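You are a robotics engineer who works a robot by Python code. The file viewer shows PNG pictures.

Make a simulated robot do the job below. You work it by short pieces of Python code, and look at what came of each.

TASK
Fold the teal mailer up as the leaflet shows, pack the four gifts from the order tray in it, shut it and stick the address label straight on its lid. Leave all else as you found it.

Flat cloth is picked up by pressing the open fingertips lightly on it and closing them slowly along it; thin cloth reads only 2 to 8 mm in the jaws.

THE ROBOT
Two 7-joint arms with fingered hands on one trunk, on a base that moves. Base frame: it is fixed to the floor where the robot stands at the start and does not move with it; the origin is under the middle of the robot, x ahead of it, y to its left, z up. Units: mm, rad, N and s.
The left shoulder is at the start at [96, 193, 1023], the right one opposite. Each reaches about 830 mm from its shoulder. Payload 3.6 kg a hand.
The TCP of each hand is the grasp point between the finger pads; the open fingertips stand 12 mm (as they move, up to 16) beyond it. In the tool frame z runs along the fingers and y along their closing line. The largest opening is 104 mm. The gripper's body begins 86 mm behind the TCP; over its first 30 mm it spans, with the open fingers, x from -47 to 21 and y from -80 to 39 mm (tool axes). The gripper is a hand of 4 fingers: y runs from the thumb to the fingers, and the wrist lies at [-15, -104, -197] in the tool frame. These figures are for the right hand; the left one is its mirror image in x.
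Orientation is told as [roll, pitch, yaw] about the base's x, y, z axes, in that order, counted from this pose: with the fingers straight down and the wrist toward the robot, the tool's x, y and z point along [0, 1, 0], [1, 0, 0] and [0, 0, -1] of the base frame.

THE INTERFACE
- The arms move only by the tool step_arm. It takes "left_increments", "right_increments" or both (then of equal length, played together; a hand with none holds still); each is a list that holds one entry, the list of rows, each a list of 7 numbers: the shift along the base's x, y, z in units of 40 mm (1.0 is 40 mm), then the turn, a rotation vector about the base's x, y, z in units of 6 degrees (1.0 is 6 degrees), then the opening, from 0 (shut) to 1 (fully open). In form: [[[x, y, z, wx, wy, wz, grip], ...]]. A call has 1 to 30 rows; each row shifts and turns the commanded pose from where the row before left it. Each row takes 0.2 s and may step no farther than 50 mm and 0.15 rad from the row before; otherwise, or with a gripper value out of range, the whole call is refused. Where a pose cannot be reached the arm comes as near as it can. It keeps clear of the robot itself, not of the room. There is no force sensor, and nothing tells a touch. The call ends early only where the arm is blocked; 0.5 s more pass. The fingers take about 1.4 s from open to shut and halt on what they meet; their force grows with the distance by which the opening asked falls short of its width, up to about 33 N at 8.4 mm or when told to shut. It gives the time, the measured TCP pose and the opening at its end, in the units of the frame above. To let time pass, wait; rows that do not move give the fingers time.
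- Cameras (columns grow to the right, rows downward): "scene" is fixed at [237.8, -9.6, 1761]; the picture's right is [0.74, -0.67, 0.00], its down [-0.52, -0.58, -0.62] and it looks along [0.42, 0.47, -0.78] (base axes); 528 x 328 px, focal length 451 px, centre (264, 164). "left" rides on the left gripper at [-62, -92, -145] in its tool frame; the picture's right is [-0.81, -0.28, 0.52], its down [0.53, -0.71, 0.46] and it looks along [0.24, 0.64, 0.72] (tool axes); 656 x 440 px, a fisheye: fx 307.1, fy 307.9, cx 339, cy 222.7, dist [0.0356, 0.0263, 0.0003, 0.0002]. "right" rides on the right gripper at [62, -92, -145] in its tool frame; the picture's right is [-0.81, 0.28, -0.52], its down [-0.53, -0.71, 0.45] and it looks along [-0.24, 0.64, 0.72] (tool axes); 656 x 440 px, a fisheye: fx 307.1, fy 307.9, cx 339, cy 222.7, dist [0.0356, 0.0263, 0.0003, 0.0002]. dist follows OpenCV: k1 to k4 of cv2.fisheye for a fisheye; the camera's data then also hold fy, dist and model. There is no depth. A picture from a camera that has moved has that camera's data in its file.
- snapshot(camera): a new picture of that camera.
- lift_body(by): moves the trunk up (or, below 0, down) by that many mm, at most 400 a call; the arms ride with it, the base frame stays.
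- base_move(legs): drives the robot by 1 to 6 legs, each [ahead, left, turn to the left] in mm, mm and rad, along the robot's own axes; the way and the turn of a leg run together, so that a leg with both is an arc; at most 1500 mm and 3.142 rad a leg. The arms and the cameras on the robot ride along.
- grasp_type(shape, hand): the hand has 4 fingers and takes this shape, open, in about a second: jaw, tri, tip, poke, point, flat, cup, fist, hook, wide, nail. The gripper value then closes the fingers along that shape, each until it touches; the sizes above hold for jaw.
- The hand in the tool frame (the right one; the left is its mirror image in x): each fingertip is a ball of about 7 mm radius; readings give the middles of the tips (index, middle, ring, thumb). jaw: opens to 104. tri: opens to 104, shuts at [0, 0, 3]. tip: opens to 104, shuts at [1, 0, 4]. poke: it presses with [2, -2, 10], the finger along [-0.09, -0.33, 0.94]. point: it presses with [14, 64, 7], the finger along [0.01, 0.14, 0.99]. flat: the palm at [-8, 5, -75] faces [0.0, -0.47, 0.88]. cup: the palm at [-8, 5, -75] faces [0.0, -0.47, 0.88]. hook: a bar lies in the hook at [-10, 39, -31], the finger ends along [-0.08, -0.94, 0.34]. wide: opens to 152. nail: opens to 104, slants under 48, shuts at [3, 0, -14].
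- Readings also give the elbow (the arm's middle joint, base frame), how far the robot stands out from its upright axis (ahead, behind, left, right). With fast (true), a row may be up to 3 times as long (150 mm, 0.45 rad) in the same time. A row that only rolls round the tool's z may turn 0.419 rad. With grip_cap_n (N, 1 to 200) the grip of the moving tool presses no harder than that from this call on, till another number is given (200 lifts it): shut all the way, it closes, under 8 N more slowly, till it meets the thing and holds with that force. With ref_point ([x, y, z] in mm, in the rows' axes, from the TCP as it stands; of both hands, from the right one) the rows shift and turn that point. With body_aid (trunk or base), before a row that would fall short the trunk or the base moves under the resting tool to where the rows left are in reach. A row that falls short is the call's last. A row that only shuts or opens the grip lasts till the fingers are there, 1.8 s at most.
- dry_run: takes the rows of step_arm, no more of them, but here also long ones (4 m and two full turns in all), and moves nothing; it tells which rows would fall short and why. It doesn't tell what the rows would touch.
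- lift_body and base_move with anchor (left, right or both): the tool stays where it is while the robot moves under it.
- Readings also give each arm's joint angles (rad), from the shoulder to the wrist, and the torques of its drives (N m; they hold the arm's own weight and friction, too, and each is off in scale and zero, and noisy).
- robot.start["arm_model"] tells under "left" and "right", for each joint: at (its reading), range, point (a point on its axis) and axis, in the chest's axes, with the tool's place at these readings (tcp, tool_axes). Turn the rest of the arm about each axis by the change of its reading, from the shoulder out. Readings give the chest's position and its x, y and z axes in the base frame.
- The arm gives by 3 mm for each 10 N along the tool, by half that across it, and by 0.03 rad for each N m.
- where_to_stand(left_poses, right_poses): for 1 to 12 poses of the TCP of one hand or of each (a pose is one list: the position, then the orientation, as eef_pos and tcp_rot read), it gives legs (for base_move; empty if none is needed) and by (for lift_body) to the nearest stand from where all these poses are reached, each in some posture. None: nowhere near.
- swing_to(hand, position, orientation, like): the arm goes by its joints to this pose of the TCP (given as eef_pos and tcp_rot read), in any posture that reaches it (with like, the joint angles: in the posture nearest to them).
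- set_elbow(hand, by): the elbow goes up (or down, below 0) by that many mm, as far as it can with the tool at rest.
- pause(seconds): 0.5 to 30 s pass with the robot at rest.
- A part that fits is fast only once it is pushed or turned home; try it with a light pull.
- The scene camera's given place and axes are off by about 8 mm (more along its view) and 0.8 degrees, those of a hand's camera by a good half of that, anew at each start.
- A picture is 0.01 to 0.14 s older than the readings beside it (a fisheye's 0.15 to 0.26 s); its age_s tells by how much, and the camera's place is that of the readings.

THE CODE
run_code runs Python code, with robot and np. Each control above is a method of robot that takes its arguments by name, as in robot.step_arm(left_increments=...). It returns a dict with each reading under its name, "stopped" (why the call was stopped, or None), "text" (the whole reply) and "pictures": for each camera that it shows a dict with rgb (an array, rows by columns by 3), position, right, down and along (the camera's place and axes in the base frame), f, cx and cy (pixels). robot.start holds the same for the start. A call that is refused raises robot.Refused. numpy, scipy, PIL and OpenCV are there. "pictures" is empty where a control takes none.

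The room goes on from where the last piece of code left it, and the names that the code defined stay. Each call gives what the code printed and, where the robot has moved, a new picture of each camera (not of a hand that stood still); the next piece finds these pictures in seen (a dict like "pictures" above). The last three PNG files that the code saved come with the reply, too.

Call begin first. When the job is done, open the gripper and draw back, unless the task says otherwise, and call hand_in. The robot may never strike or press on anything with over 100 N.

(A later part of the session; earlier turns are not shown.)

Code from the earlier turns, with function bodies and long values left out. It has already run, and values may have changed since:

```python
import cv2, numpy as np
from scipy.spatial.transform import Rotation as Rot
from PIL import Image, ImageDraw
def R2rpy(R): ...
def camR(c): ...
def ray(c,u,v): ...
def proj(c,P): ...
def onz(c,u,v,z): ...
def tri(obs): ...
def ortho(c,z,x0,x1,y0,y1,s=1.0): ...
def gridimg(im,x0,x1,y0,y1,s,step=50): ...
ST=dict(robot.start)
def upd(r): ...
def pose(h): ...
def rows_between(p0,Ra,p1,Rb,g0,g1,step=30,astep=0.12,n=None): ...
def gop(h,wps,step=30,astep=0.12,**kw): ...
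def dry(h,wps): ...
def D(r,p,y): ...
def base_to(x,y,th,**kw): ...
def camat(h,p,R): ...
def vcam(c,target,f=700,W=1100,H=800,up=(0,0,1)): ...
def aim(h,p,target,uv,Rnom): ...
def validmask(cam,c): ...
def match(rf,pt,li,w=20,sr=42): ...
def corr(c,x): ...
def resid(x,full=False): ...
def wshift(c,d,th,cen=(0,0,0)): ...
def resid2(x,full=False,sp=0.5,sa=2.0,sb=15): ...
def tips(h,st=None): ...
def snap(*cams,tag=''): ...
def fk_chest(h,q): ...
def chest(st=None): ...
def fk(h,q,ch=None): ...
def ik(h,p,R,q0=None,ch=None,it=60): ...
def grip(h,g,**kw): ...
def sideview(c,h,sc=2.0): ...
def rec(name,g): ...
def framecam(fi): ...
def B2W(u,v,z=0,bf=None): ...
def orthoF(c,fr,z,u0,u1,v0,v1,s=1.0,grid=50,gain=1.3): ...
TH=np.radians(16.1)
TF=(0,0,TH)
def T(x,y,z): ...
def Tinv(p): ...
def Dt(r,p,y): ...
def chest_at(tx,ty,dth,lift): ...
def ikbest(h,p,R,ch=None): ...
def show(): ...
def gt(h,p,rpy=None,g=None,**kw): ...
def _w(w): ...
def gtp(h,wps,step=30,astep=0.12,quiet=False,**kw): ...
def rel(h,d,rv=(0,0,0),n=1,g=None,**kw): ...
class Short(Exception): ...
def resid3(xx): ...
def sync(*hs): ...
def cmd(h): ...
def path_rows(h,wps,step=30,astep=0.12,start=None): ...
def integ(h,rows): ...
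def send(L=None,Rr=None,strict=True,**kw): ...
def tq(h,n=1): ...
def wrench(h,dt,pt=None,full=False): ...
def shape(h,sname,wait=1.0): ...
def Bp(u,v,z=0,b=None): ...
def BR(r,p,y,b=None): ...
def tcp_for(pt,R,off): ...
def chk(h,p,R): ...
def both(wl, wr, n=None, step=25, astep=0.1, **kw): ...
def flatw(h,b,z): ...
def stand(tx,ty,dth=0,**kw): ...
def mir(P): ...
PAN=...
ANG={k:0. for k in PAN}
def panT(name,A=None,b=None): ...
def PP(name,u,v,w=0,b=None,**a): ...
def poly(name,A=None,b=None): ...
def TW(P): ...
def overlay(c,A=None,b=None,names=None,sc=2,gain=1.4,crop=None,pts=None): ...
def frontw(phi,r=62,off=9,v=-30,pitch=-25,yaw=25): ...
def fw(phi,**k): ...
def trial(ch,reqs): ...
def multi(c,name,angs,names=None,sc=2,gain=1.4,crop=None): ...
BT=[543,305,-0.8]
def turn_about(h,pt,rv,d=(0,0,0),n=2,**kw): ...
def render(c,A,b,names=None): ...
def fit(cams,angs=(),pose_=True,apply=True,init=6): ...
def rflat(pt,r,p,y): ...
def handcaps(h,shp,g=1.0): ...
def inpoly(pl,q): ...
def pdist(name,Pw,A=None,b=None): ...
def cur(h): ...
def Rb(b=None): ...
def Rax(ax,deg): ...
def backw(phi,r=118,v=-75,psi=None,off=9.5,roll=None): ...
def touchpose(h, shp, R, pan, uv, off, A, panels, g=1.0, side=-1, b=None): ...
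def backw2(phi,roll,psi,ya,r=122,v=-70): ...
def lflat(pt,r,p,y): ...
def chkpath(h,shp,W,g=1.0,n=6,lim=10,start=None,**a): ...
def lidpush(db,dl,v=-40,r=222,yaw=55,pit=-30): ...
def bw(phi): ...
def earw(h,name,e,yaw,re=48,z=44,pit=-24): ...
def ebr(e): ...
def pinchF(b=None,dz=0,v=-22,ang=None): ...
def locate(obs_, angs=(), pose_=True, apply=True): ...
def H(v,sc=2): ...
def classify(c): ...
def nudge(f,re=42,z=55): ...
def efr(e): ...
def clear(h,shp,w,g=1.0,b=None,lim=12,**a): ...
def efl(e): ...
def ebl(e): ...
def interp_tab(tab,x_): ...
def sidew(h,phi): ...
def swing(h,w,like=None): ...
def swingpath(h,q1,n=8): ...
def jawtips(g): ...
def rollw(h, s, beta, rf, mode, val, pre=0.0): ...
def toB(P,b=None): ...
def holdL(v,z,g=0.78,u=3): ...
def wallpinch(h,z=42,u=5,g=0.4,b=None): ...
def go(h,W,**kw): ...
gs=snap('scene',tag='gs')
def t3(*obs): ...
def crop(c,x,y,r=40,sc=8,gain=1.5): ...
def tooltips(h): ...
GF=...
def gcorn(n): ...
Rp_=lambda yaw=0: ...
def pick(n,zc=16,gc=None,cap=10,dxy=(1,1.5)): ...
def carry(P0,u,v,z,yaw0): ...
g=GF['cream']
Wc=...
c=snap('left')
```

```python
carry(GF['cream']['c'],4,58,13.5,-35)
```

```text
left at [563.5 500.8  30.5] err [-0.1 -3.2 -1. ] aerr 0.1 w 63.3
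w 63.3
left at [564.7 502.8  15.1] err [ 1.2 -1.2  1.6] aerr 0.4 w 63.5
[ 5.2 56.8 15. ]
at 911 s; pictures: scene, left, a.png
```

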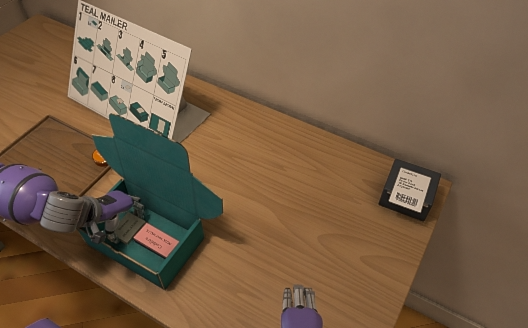

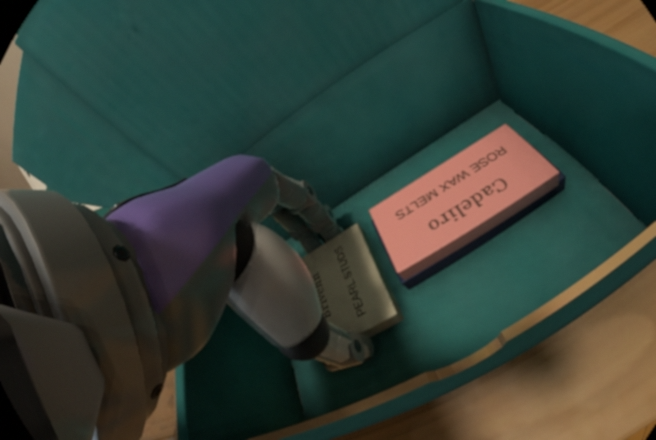

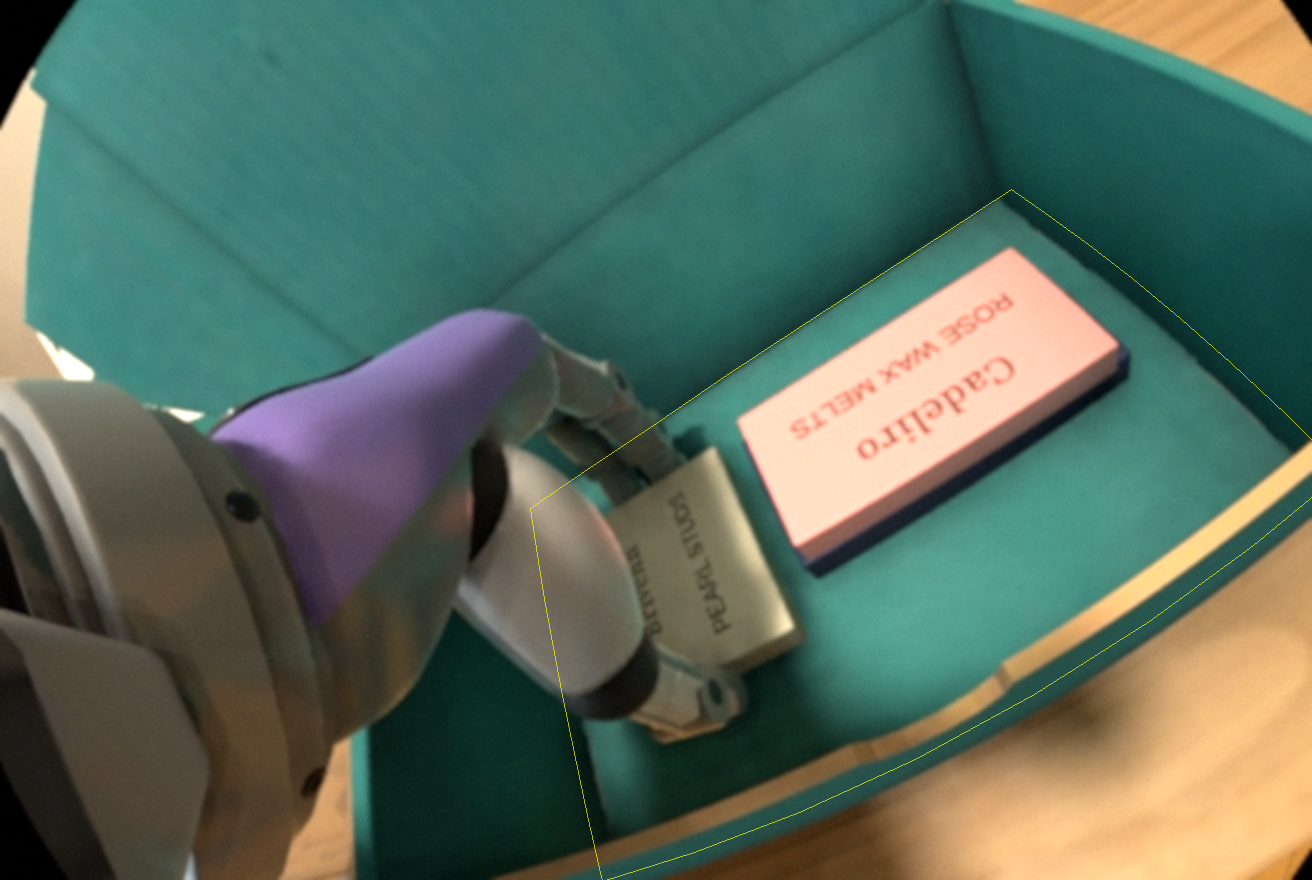

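```python
grip('left',0.77); upd(robot.pause(seconds=0.5))
gt('left',Bp(3,58,60),Rp_(BT[2]),step=8)
GF['candle']=dict(c=(700.1,711.1),yaw=-15,w=57,l=57,top=25.2)
g=GF['candle']
print(set(handcaps('left','jaw',0.7)[2]))
Wc=[(Bp(0,58,125),Rp_(BT[2])),(np.array([555,740,125.]),Rp_(-15),0.72),(np.array([640,760,110.]),Rp_(-15)),(np.array([700,740,80.]),Rp_(-15)),(np.array([*g['c'],55.]),Rp_(g['yaw']))]
chkpath('left','jaw',Wc+[(np.array([*g['c'],24.]),Rp_(g['yaw']))],0.72,lim=40)
go('left',Wc,step=22); upd(robot.pause(seconds=0.5))
circ=[np.array([g['c'][0]+28.5*np.cos(a),g['c'][1]+28.5*np.sin(a),g['top']]) for a in np.linspace(0,2*np.pi,12,endpoint=False)]
c=snap('left',tag='candle'); overlay(c,names=[],pts=circ,gain=1.2).save('/tmp/c.png')
```

```text
left at [564.  502.8  60.6] err [ 1.4 -1.2  0.6] aerr 0.4 w 81.8
{np.str_('wrist'), np.str_('index'), np.str_('middle'), np.str_('thumb'), np.str_('palm'), np.str_('ring'), np.str_('cam')}
  seg 0 {'front': '24 thumb', 'back': '16 middle', 'eBL': '22 ring', 'lid': '13 middle', 'wL': '23 ring', 'sL': '25 ring', 'pL': '19 ring', 'iL': '19 ring'}
  seg 1 {'eFL': '34 thumb', 'eBL': '32 middle', 'lid': '20 middle', 'wL': '19 ring', 'sL': '29 index', 'pL': '29 middle', 'iL': '29 middle'}
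  seg 3 {'tray': '34 thumb'}
  seg 4 {'tray': '9 thumb'}
  seg 5 {'table': '13 thumb', 'tray': '-8 index'}
left at [701.  710.3  54.6] err [ 0.9 -0.8 -0.4] aerr 0.2 w 74.8
at 924 s; pictures: scene, left, c.png
```

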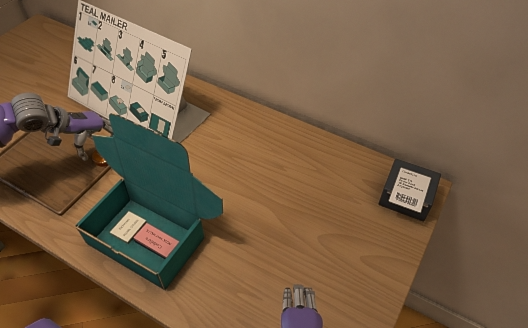

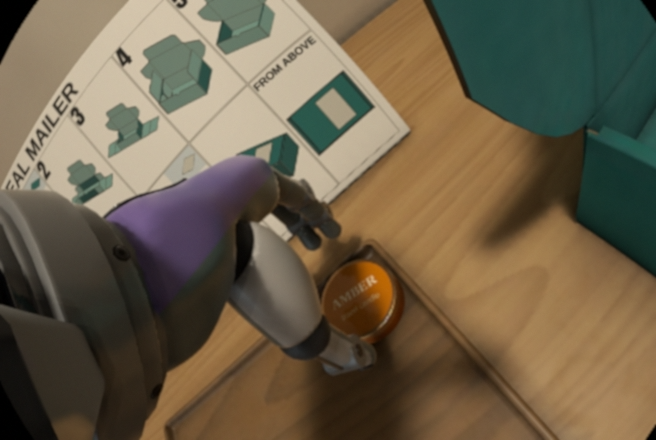

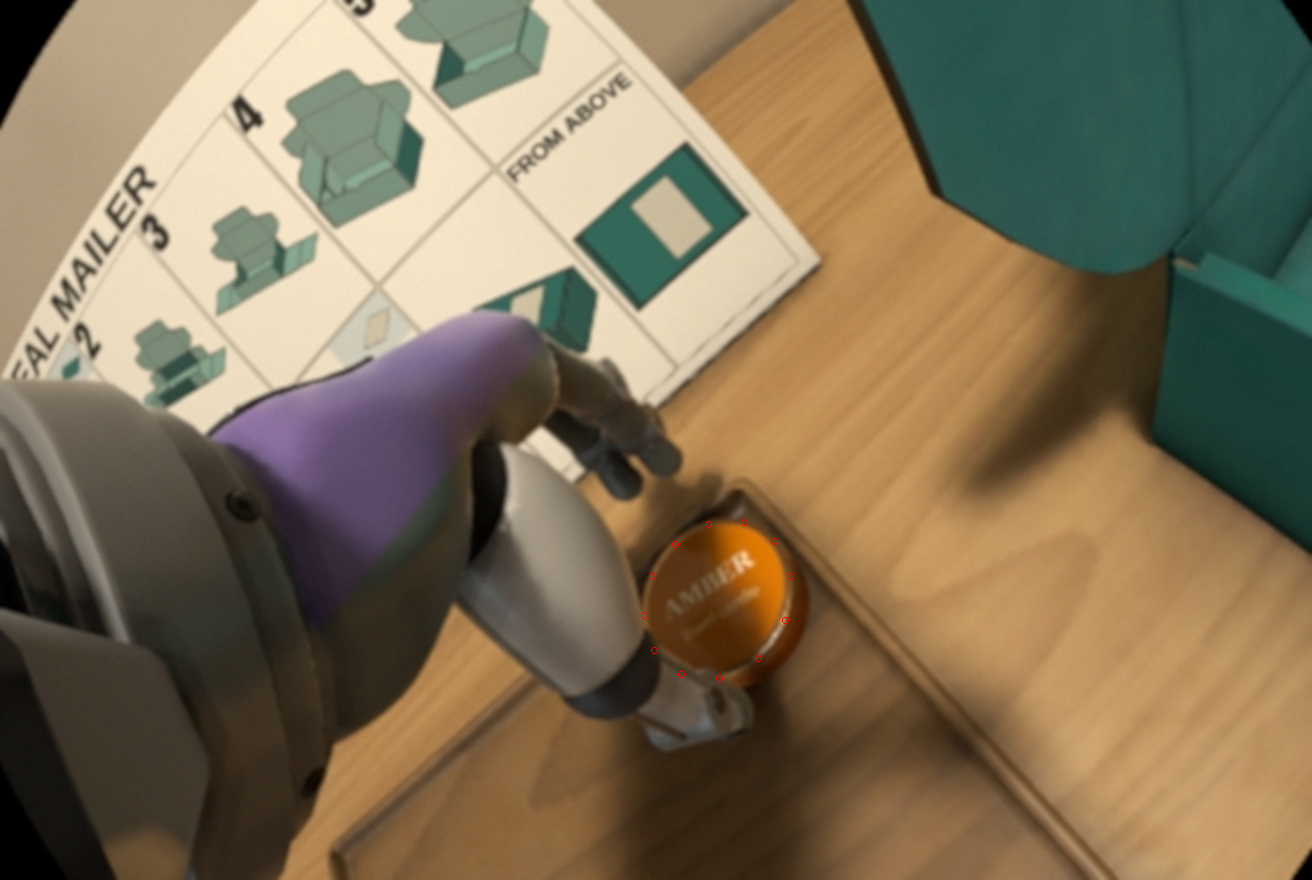

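```python
Rc=D(0,-4,-15); P=np.array([700.5,711.5])
gt('left',np.array([*P,30]),Rc,step=8,quiet=True)
gt('left',np.array([*P,21]),Rc,step=3,quiet=True); upd(robot.pause(seconds=0.5))
print(cur('left')[0].round(1),Tinv(tips('left'))[[0,1,3]].round(1).tolist())
grip('left',0.38,grip_cap_n=10); upd(robot.pause(seconds=0.8))
print(ST['left_width'],cur('left')[0].round(1),Tinv(tips('left'))[[0,1,3]].round(1).tolist())
gt('left',np.array([P[0]-3,P[1]+2,45]),Rc,step=5); upd(robot.pause(seconds=0.5))
print(ST['left_width'],tooltips('left').tolist())
c=snap('left'); overlay(c,names=[],gain=1.4,sc=3,crop=(250,150,550,400)).save('/tmp/a.png')
```

```text
[701.  710.5  22.4] [[741.5, 690.9, 21.1], [747.5, 707.2, 21.4], [657.6, 721.7, 16.3]]
56.7 [702.8 709.6  22.6] [[739.6, 690.4, 21.8], [743.4, 706.5, 21.6], [672.7, 718.1, 17.1]]
left at [697.2 712.   45.2] err [-0.3 -1.5  0.2] aerr 0.1 w 52.6
52.6 [[-9.2, 35.6, 3.2], [7.3, 35.6, 4.2], [24.7, -4.4, -66.3], [0.4, -31.6, 3.0]]
at 933 s; pictures: scene, left, a.png
```

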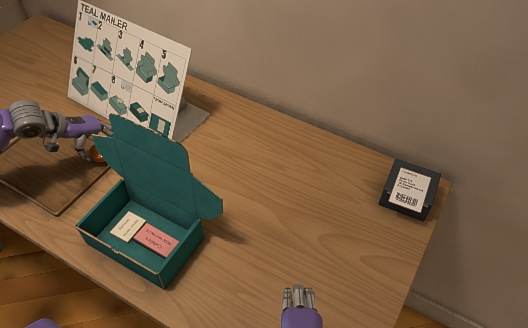

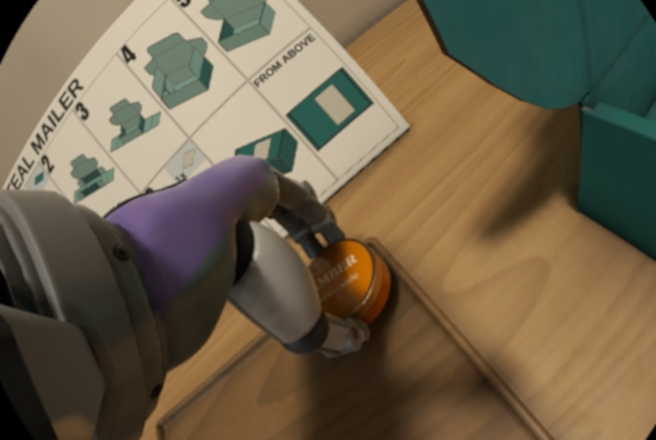

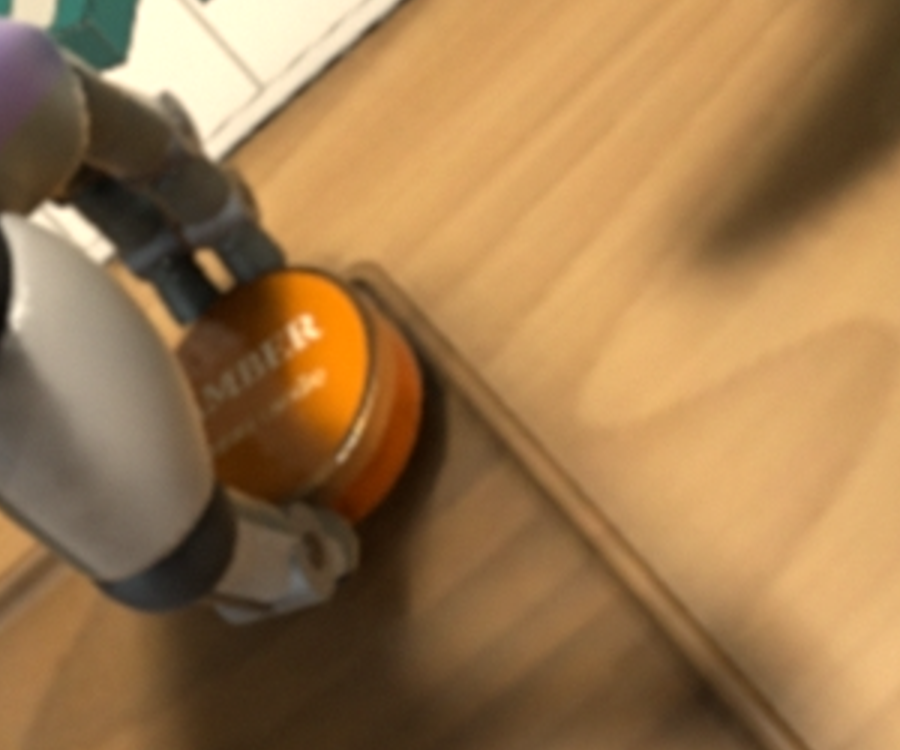

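```python
Rc0=D(0,-4,BT[2])
Wc=[(np.array([690,745,85.]),Rc),(np.array([630,760,120.]),Rc),(np.array([550,740,130.]),Rc0),(Bp(0,100,130),Rc0),(Bp(2,58,125),Rc0),(Bp(2,58,48),Rc0)]
go('left',Wc,step=14,astep=0.06); upd(robot.pause(seconds=0.5)); print(ST['left_width'])
c=snap('left'); overlay(c,names=['base'],gain=1.8).save('/tmp/a.png')
```

```text
left at [563.  502.8  48.7] err [ 1.5 -1.2  0.7] aerr 0.3 w 52.7
52.7
at 945 s; pictures: scene, left, a.png
```

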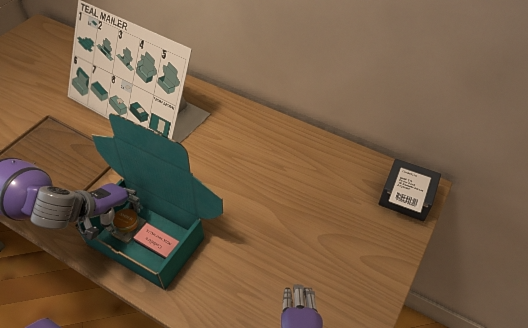

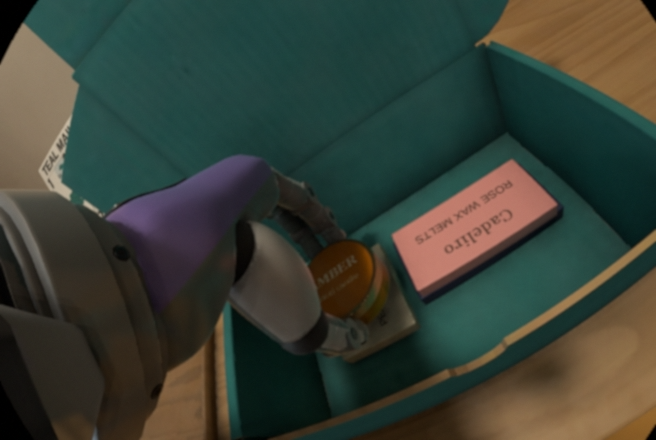

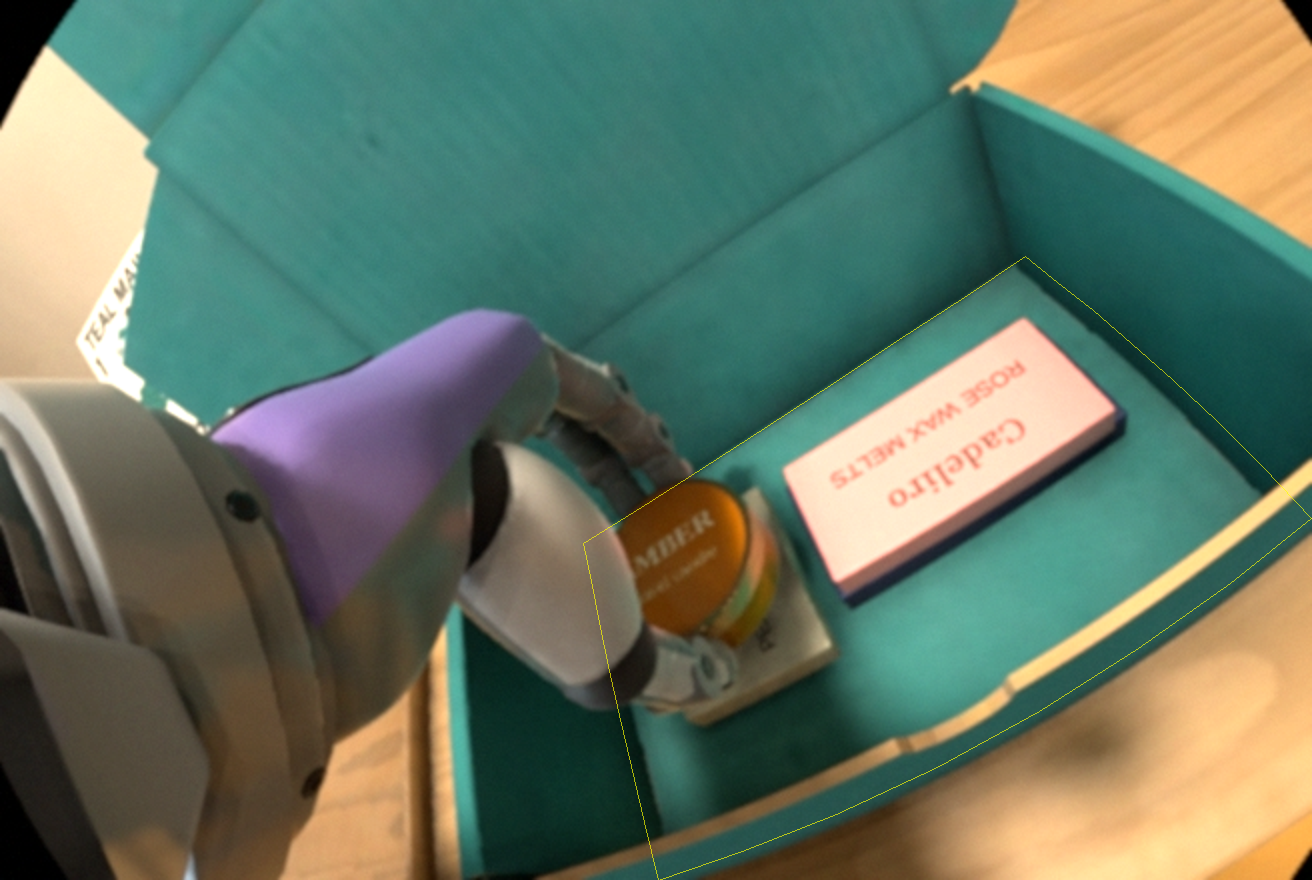

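```python
gt('left',Bp(1,58,28.5),Rc0,step=3); upd(robot.pause(seconds=0.6)); print(toB(cur('left')[0]))
grip('left',0.7); upd(robot.pause(seconds=0.5))
gt('left',Bp(0,58,70),Rc0,step=8)
gt('left',Bp(-5,70,130),Rc0,step=15); upd(robot.pause(seconds=0.5))
c,cs=snap('left','scene',tag='packed'); overlay(c,names=['base'],gain=1.6).save('/tmp/a.png')
FB=lambda: (*T(BT[0],BT[1],0)[:2],TH+np.radians(BT[2]))
a=orthoF(gs,TF,12,470,780,640,1010,1.8,gain=1.8); b=orthoF(cs,TF,12,470,780,640,1010,1.8,gain=1.8)
Image.fromarray(np.hstack([np.array(a.convert('RGB')),np.array(b.convert('RGB'))])).save('/tmp/b.png')
fit([cs],['lid'],True)
```

```text
left at [562.4 501.7  32.1] err [ 1.9 -2.3  3.6] aerr 0.5 w 52.7
[ 2.8 55.7 32. ]
left at [560.7 504.   68.8] err [ 1.2 -0.  -1.2] aerr 0.4 w 75.0
left at [555.9 516.9 129.3] err [ 1.5  1.  -0.7] aerr 0.4 w 75.0
fit [560.  446.    0.7] {'lid': np.float64(-1.8)} cost 1155 -> 1145
at 955 s; pictures: scene, left, a.png, b.png
```

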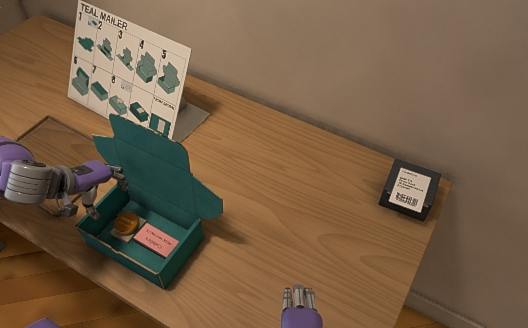

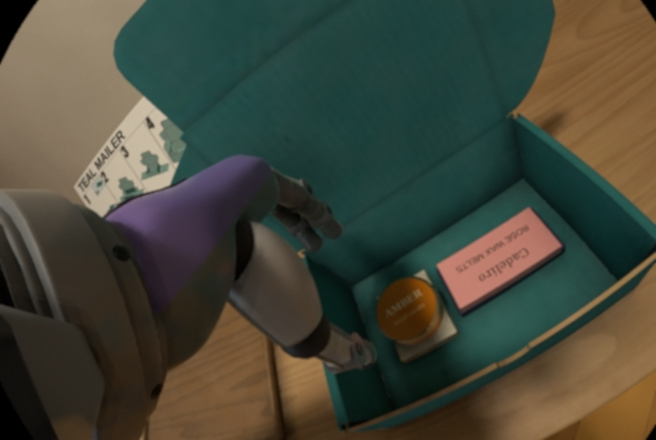

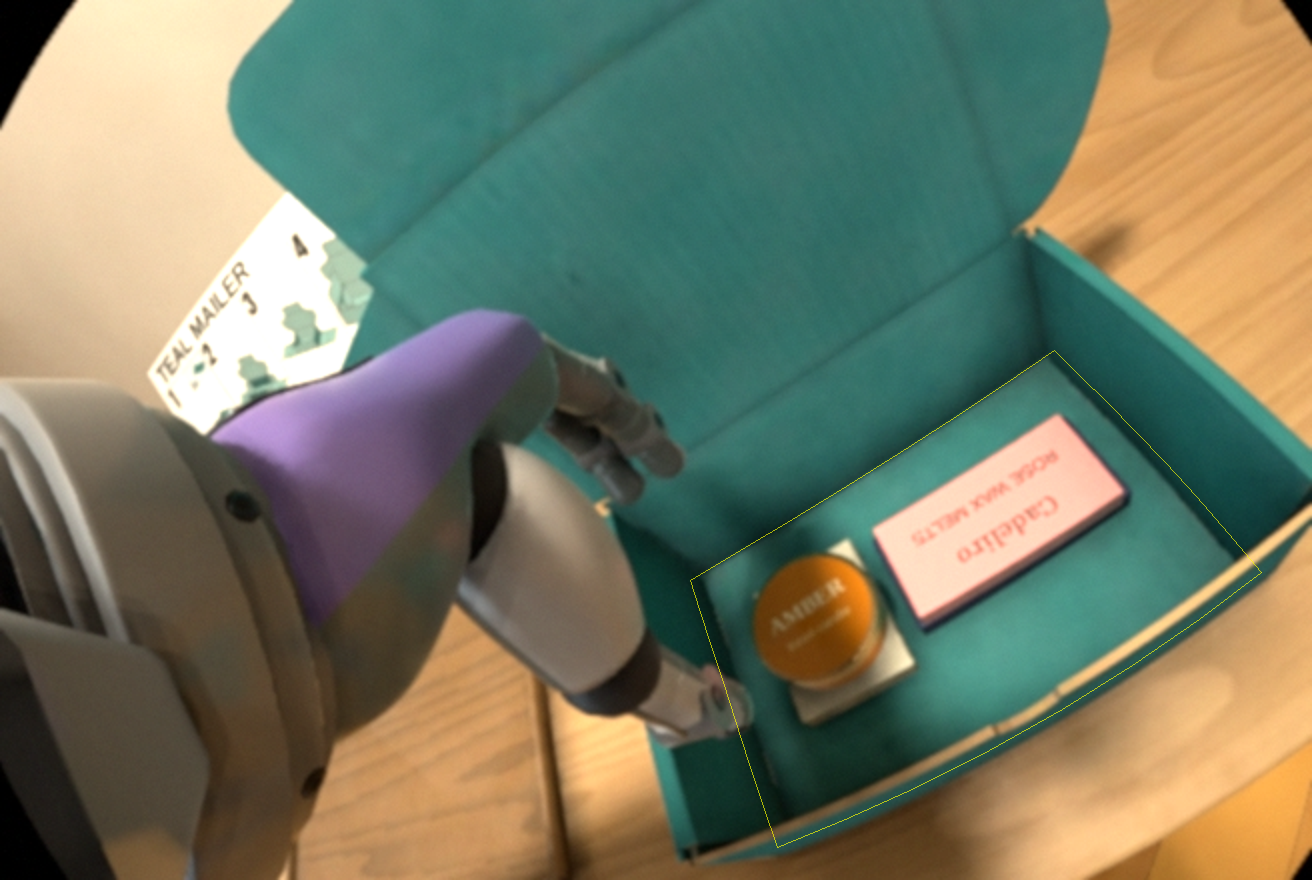

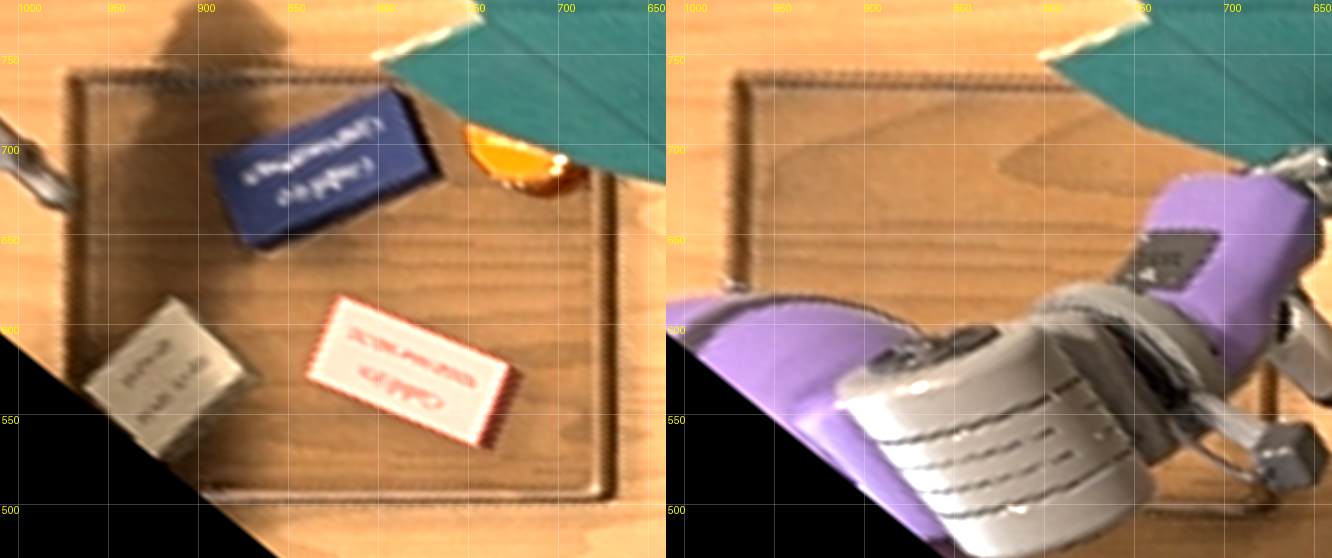

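```python
for n in ('lid','wR','tuck'): print(n,PAN[n])
def tuckpinch(psi,r=50,v=-78,tilt=20,lead=0,back=0,w=0.0,g=None,**a):
    A=dict(ANG); A.update(a); A['tuck']=psi; Rp,tp=panT('tuck',A,BT)
    s,c=np.sin(np.radians(tilt)),np.cos(np.radians(tilt))
    Rl=np.array([[c,s,0],[0,0,-1],[-s,c,0]]).T
    Rl=Rot.from_rotvec([0,-np.radians(lead),0]).as_matrix()@Rl
    R=Rp@Rl; p=Rp@np.array([310+r,v,w])+tp-R[:,2]*back
    return (p,R,g)
q=np.array(ST['right_joint angles'])
for psi,back in ((0,60),(0,0),(30,0),(60,0),(90,0),(108,0),(108,60)):
    w=tuckpinch(psi,back=back); ww=_w(w); q,e,a=ik('right',ww[0],ww[1],q)
    print(psi,toB(w[0]).round(),q.round(2).tolist(),round(e),clear('right','jaw',w,0.05 if back==0 else 0.4,tuck=psi,lim=20))
```

```text
lid ('back', (161, 0), (1, 0), [(161, -107), (310, -107), (310, 107), (161, 107)])
wR ('lid', (0, -107), (0, -1), [(162, -107), (167, -128), (180, -148), (200, -165), (224, -180), (277, -180), (302, -107)])
tuck ('lid', (310, 0), (1, 0), [(310, -102), (368, -102), (381, -96), (387, -83), (387, 83), (381, 96), (368, 102), (310, 102)])
0 [  93. -134.  305.] [-0.35, 2.04, 0.92, 1.83, 2.79, -0.35, 0.37] 0 {}
0 [ 91. -78. 285.] [-0.4, 2.15, 0.92, 1.91, 2.8, -0.16, 0.4] 0 {'lid': '17 ring', 'tuck': '-1 ring'}
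30 [ 66. -78. 280.] [-1.13, 1.96, 1.63, 2.09, 2.22, 0.07, 0.28] 0 {'lid': '17 ring', 'tuck': '-1 index'}
60 [ 47. -78. 263.] [-1.13, 1.99, 1.38, 2.04, 1.34, 0.61, 0.62] 0 {'lid': '17 ring', 'tuck': '-1 middle'}
90 [ 38. -78. 238.] [-1.13, 2.16, 1.18, 1.8, 1.08, 1.13, 0.38] 0 {'lid': '17 ring', 'tuck': '-1 middle'}
108 [ 40. -78. 223.] [-1.13, 2.29, 1.1, 1.59, 0.97, 1.41, 0.22] 0 {'lid': '17 ring', 'tuck': '-1 ring'}
108 [  20. -134.  218.] [-1.12, 2.16, 1.06, 1.6, 0.91, 1.5, 0.29] 0 {}
at 955 s; pictures: none, as the robot has not moved
```

```python
go('left',[(Bp(-20,40,130),BR(0,0,0),0.7)],step=15)
shape('left','jaw')
go('left',[holdL(-12,125,u=-2),holdL(-12,45,u=3),holdL(-12,22,u=3)],step=12)
gt('left',Bp(3,-12,3),BR(0,0,0),step=4,grip_cap_n=200)
shape('right','tri')
Wt=[tuckpinch(0,back=150,g=0.45),tuckpinch(0,back=70,g=0.45)]
chkpath('right','jaw',Wt,1.0,lim=30)
Wf=[tuckpinch(ps,g=0.0) for ps in (0,15,30,45,60,75,90,105)]
print(dry('right',[_w(w) for w in Wt+Wf+[tuckpinch(105,back=90)]])[:500])
```

```text
left at [540.7 486.  130.9] err [1.2 0.3 0.9] aerr 0.3 w 75.0
left at [563.6 433.4  20.1] err [ 0.5 -0.6 -1.9] aerr 0.3 w 80.8
left at [566.9 433.4  13.5] err [ 3.8 -0.6 10.5] aerr 0.6 w 79.8
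every row is in reach
right fingertips at the last pose, as now bent (base frame): [[452.0, 431.0, 1054.0], [468.0, 431.0, 1059.0], [493.0, 375.0, 993.0], [480.0, 435.0, 940.0]]
at 967 s; pictures: scene, left
```

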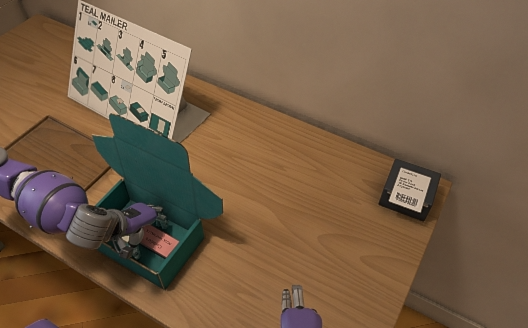

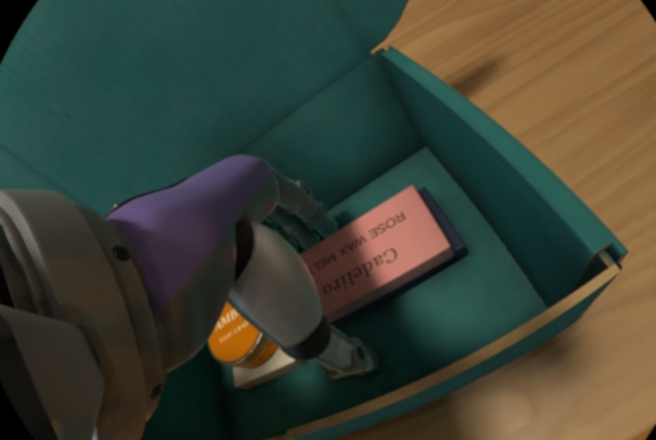

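```python
go('right',Wt,step=22,astep=0.1); upd(robot.pause(seconds=0.5))
cr,cs=snap('right','scene'); print(ST['right_joint angles'])
overlay(cr,names=['lid','tuck','wR','wL','back','sR']).save('/tmp/a.png')
fit([cs],['lid'],True,apply=False)
```

```text
right at [654.3 304.  308.3] err [-0.5  0.7 -0.6] aerr 0.1 w 46.8
[-0.471, 1.988, 1.101, 1.817, 2.581, -0.419, 0.543]
fit [560.  446.4   0.7] {'lid': np.float64(-2.1)} cost 934 -> 930
at 975 s; pictures: scene, right, left, a.png
```

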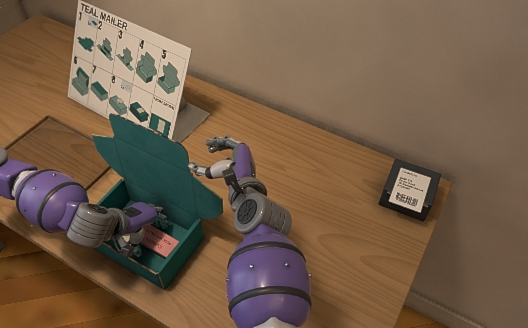

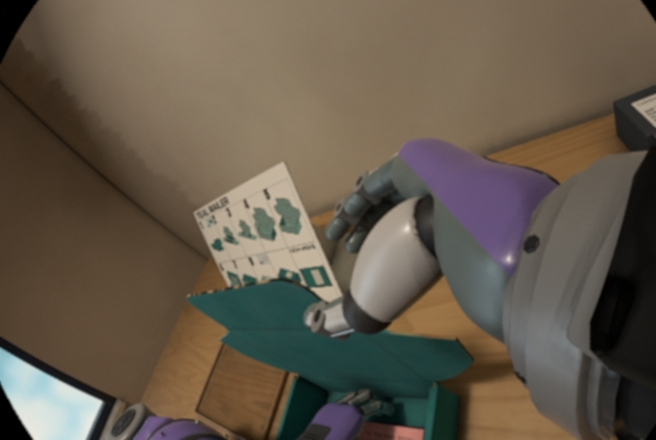

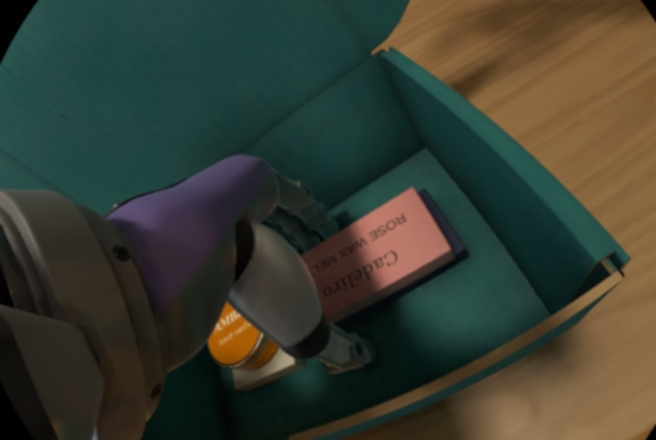

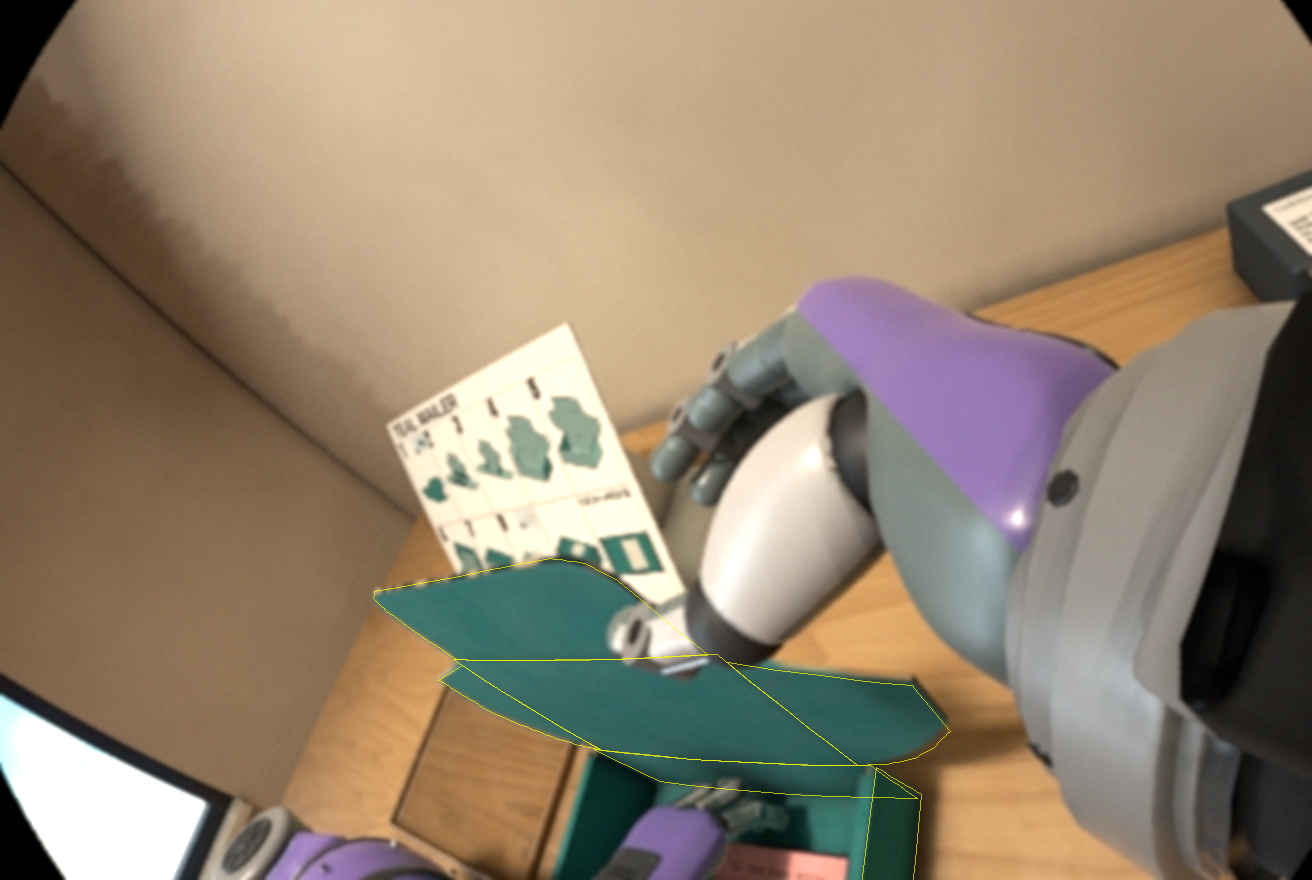

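```python
go('right',[tuckpinch(0,g=0.45)],step=10)
grip('right',0.0,grip_cap_n=25); upd(robot.pause(seconds=0.6))
print(tooltips('right').tolist(), ST['right_width'])
Wf=[tuckpinch(ps,lead=ld,g=0.0) for ps,ld in ((3,5),(15,7),(30,7),(45,7))]
go('right',Wf,step=4,astep=0.05); upd(robot.pause(seconds=0.5))
ANG['tuck']=45
cr,cs,cl=snap('right','scene','left'); print(ST['right_joint angles'],tooltips('right').tolist())
overlay(cr,names=['lid','tuck','wR','wL','back','sR']).save('/tmp/a.png')
overlay(cs,sc=3,crop=(0,80,300,328)).save('/tmp/b.png')
```

```text
right at [652.2 369.6 285.9] err [-0.2  0.6  0.9] aerr 0.1 w 46.8
[[9.5, 2.5, 4.5], [-10.4, 3.8, 2.7], [-24.5, -5.6, -63.3], [-0.4, -9.6, 2.3]] 0.2
right at [613.4 366.9 278.7] err [-2.8 -1.8  6. ] aerr 0.6 w 0.2
[-1.086, 1.976, 1.407, 2.066, 1.435, 0.482, 0.691] [[8.7, 7.1, 4.8], [-10.1, 1.9, 3.1], [-25.6, -4.6, -65.0], [2.9, -6.7, 1.9]]
at 984 s; pictures: scene, right, a.png, b.png
```

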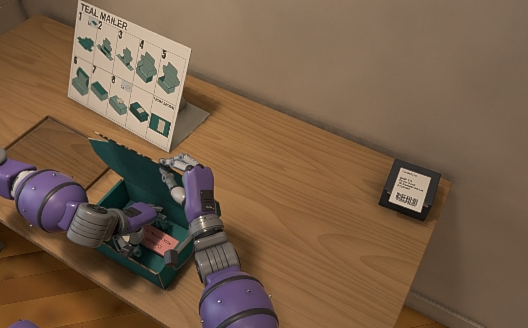

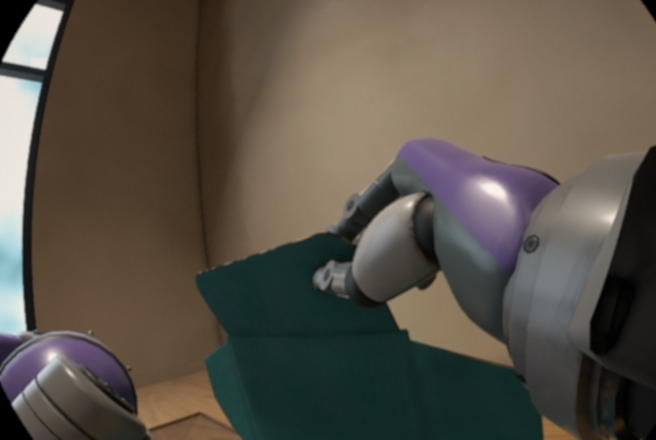

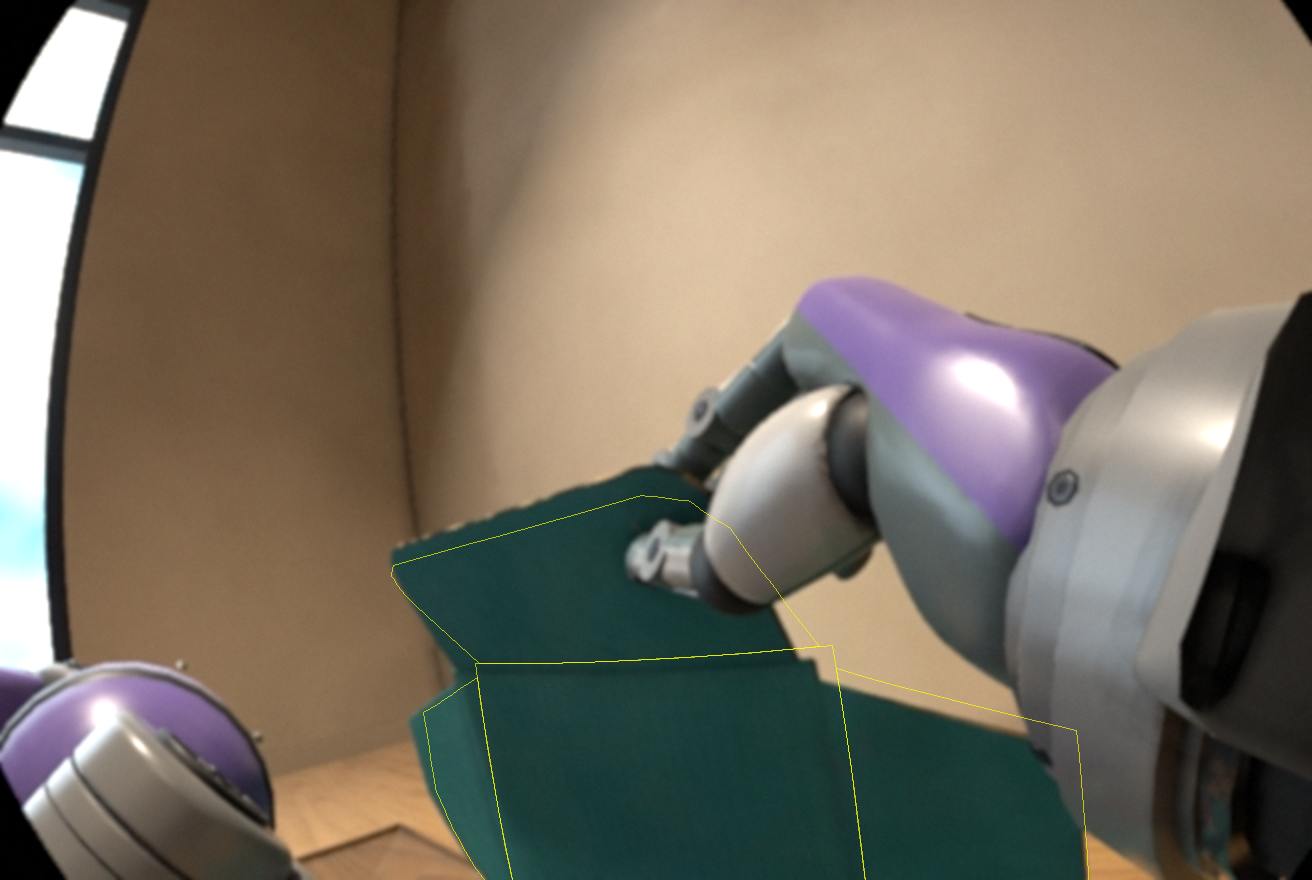

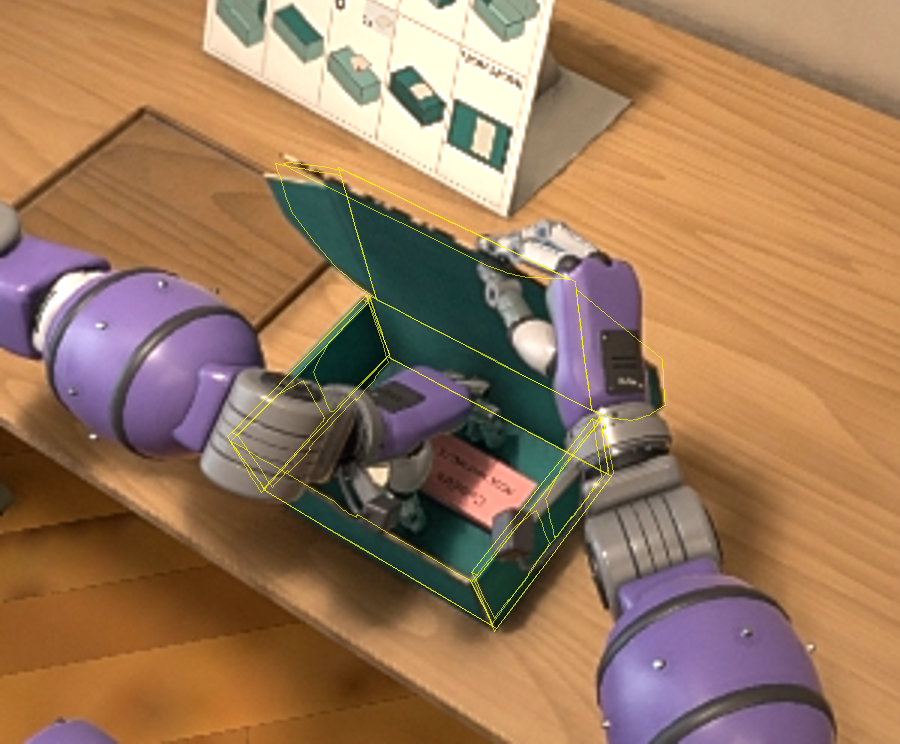

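```python
fit([cs],['lid','tuck'],False,apply=False)
Wf=[tuckpinch(ps,lead=ld,g=0.0) for ps,ld in ((60,7),(75,7))]
go('right',Wf,step=4,astep=0.05); upd(robot.pause(seconds=0.5))
ANG['tuck']=75
cr,cs,cl=snap('right','scene','left'); print(ST['right_joint angles'],tooltips('right').tolist())
A,b=fit([cs],['lid','tuck'],False,apply=False)
overlay(cr,A,names=['lid','tuck','wR','wL','back','sR']).save('/tmp/a.png')
overlay(cs,A,sc=3,crop=(0,80,300,328)).save('/tmp/b.png')
```

```text
fit [560.  446.    0.7] {'lid': np.float64(4.2), 'tuck': np.float64(42.0)} cost 1500 -> 1002
right at [599.8 368.6 251.9] err [-1.9  0.1  0.7] aerr 0.5 w 0.2
[-0.895, 2.157, 0.93, 1.895, 1.276, 1.117, 0.396] [[7.6, 4.2, 4.2], [-9.5, 3.5, 4.0], [-25.6, -4.6, -65.0], [-2.5, -7.8, 3.3]]
fit [560.  446.    0.7] {'lid': np.float64(-1.4), 'tuck': np.float64(75.0)} cost 1020 -> 1013
at 988 s; pictures: scene, right, a.png, b.png
```

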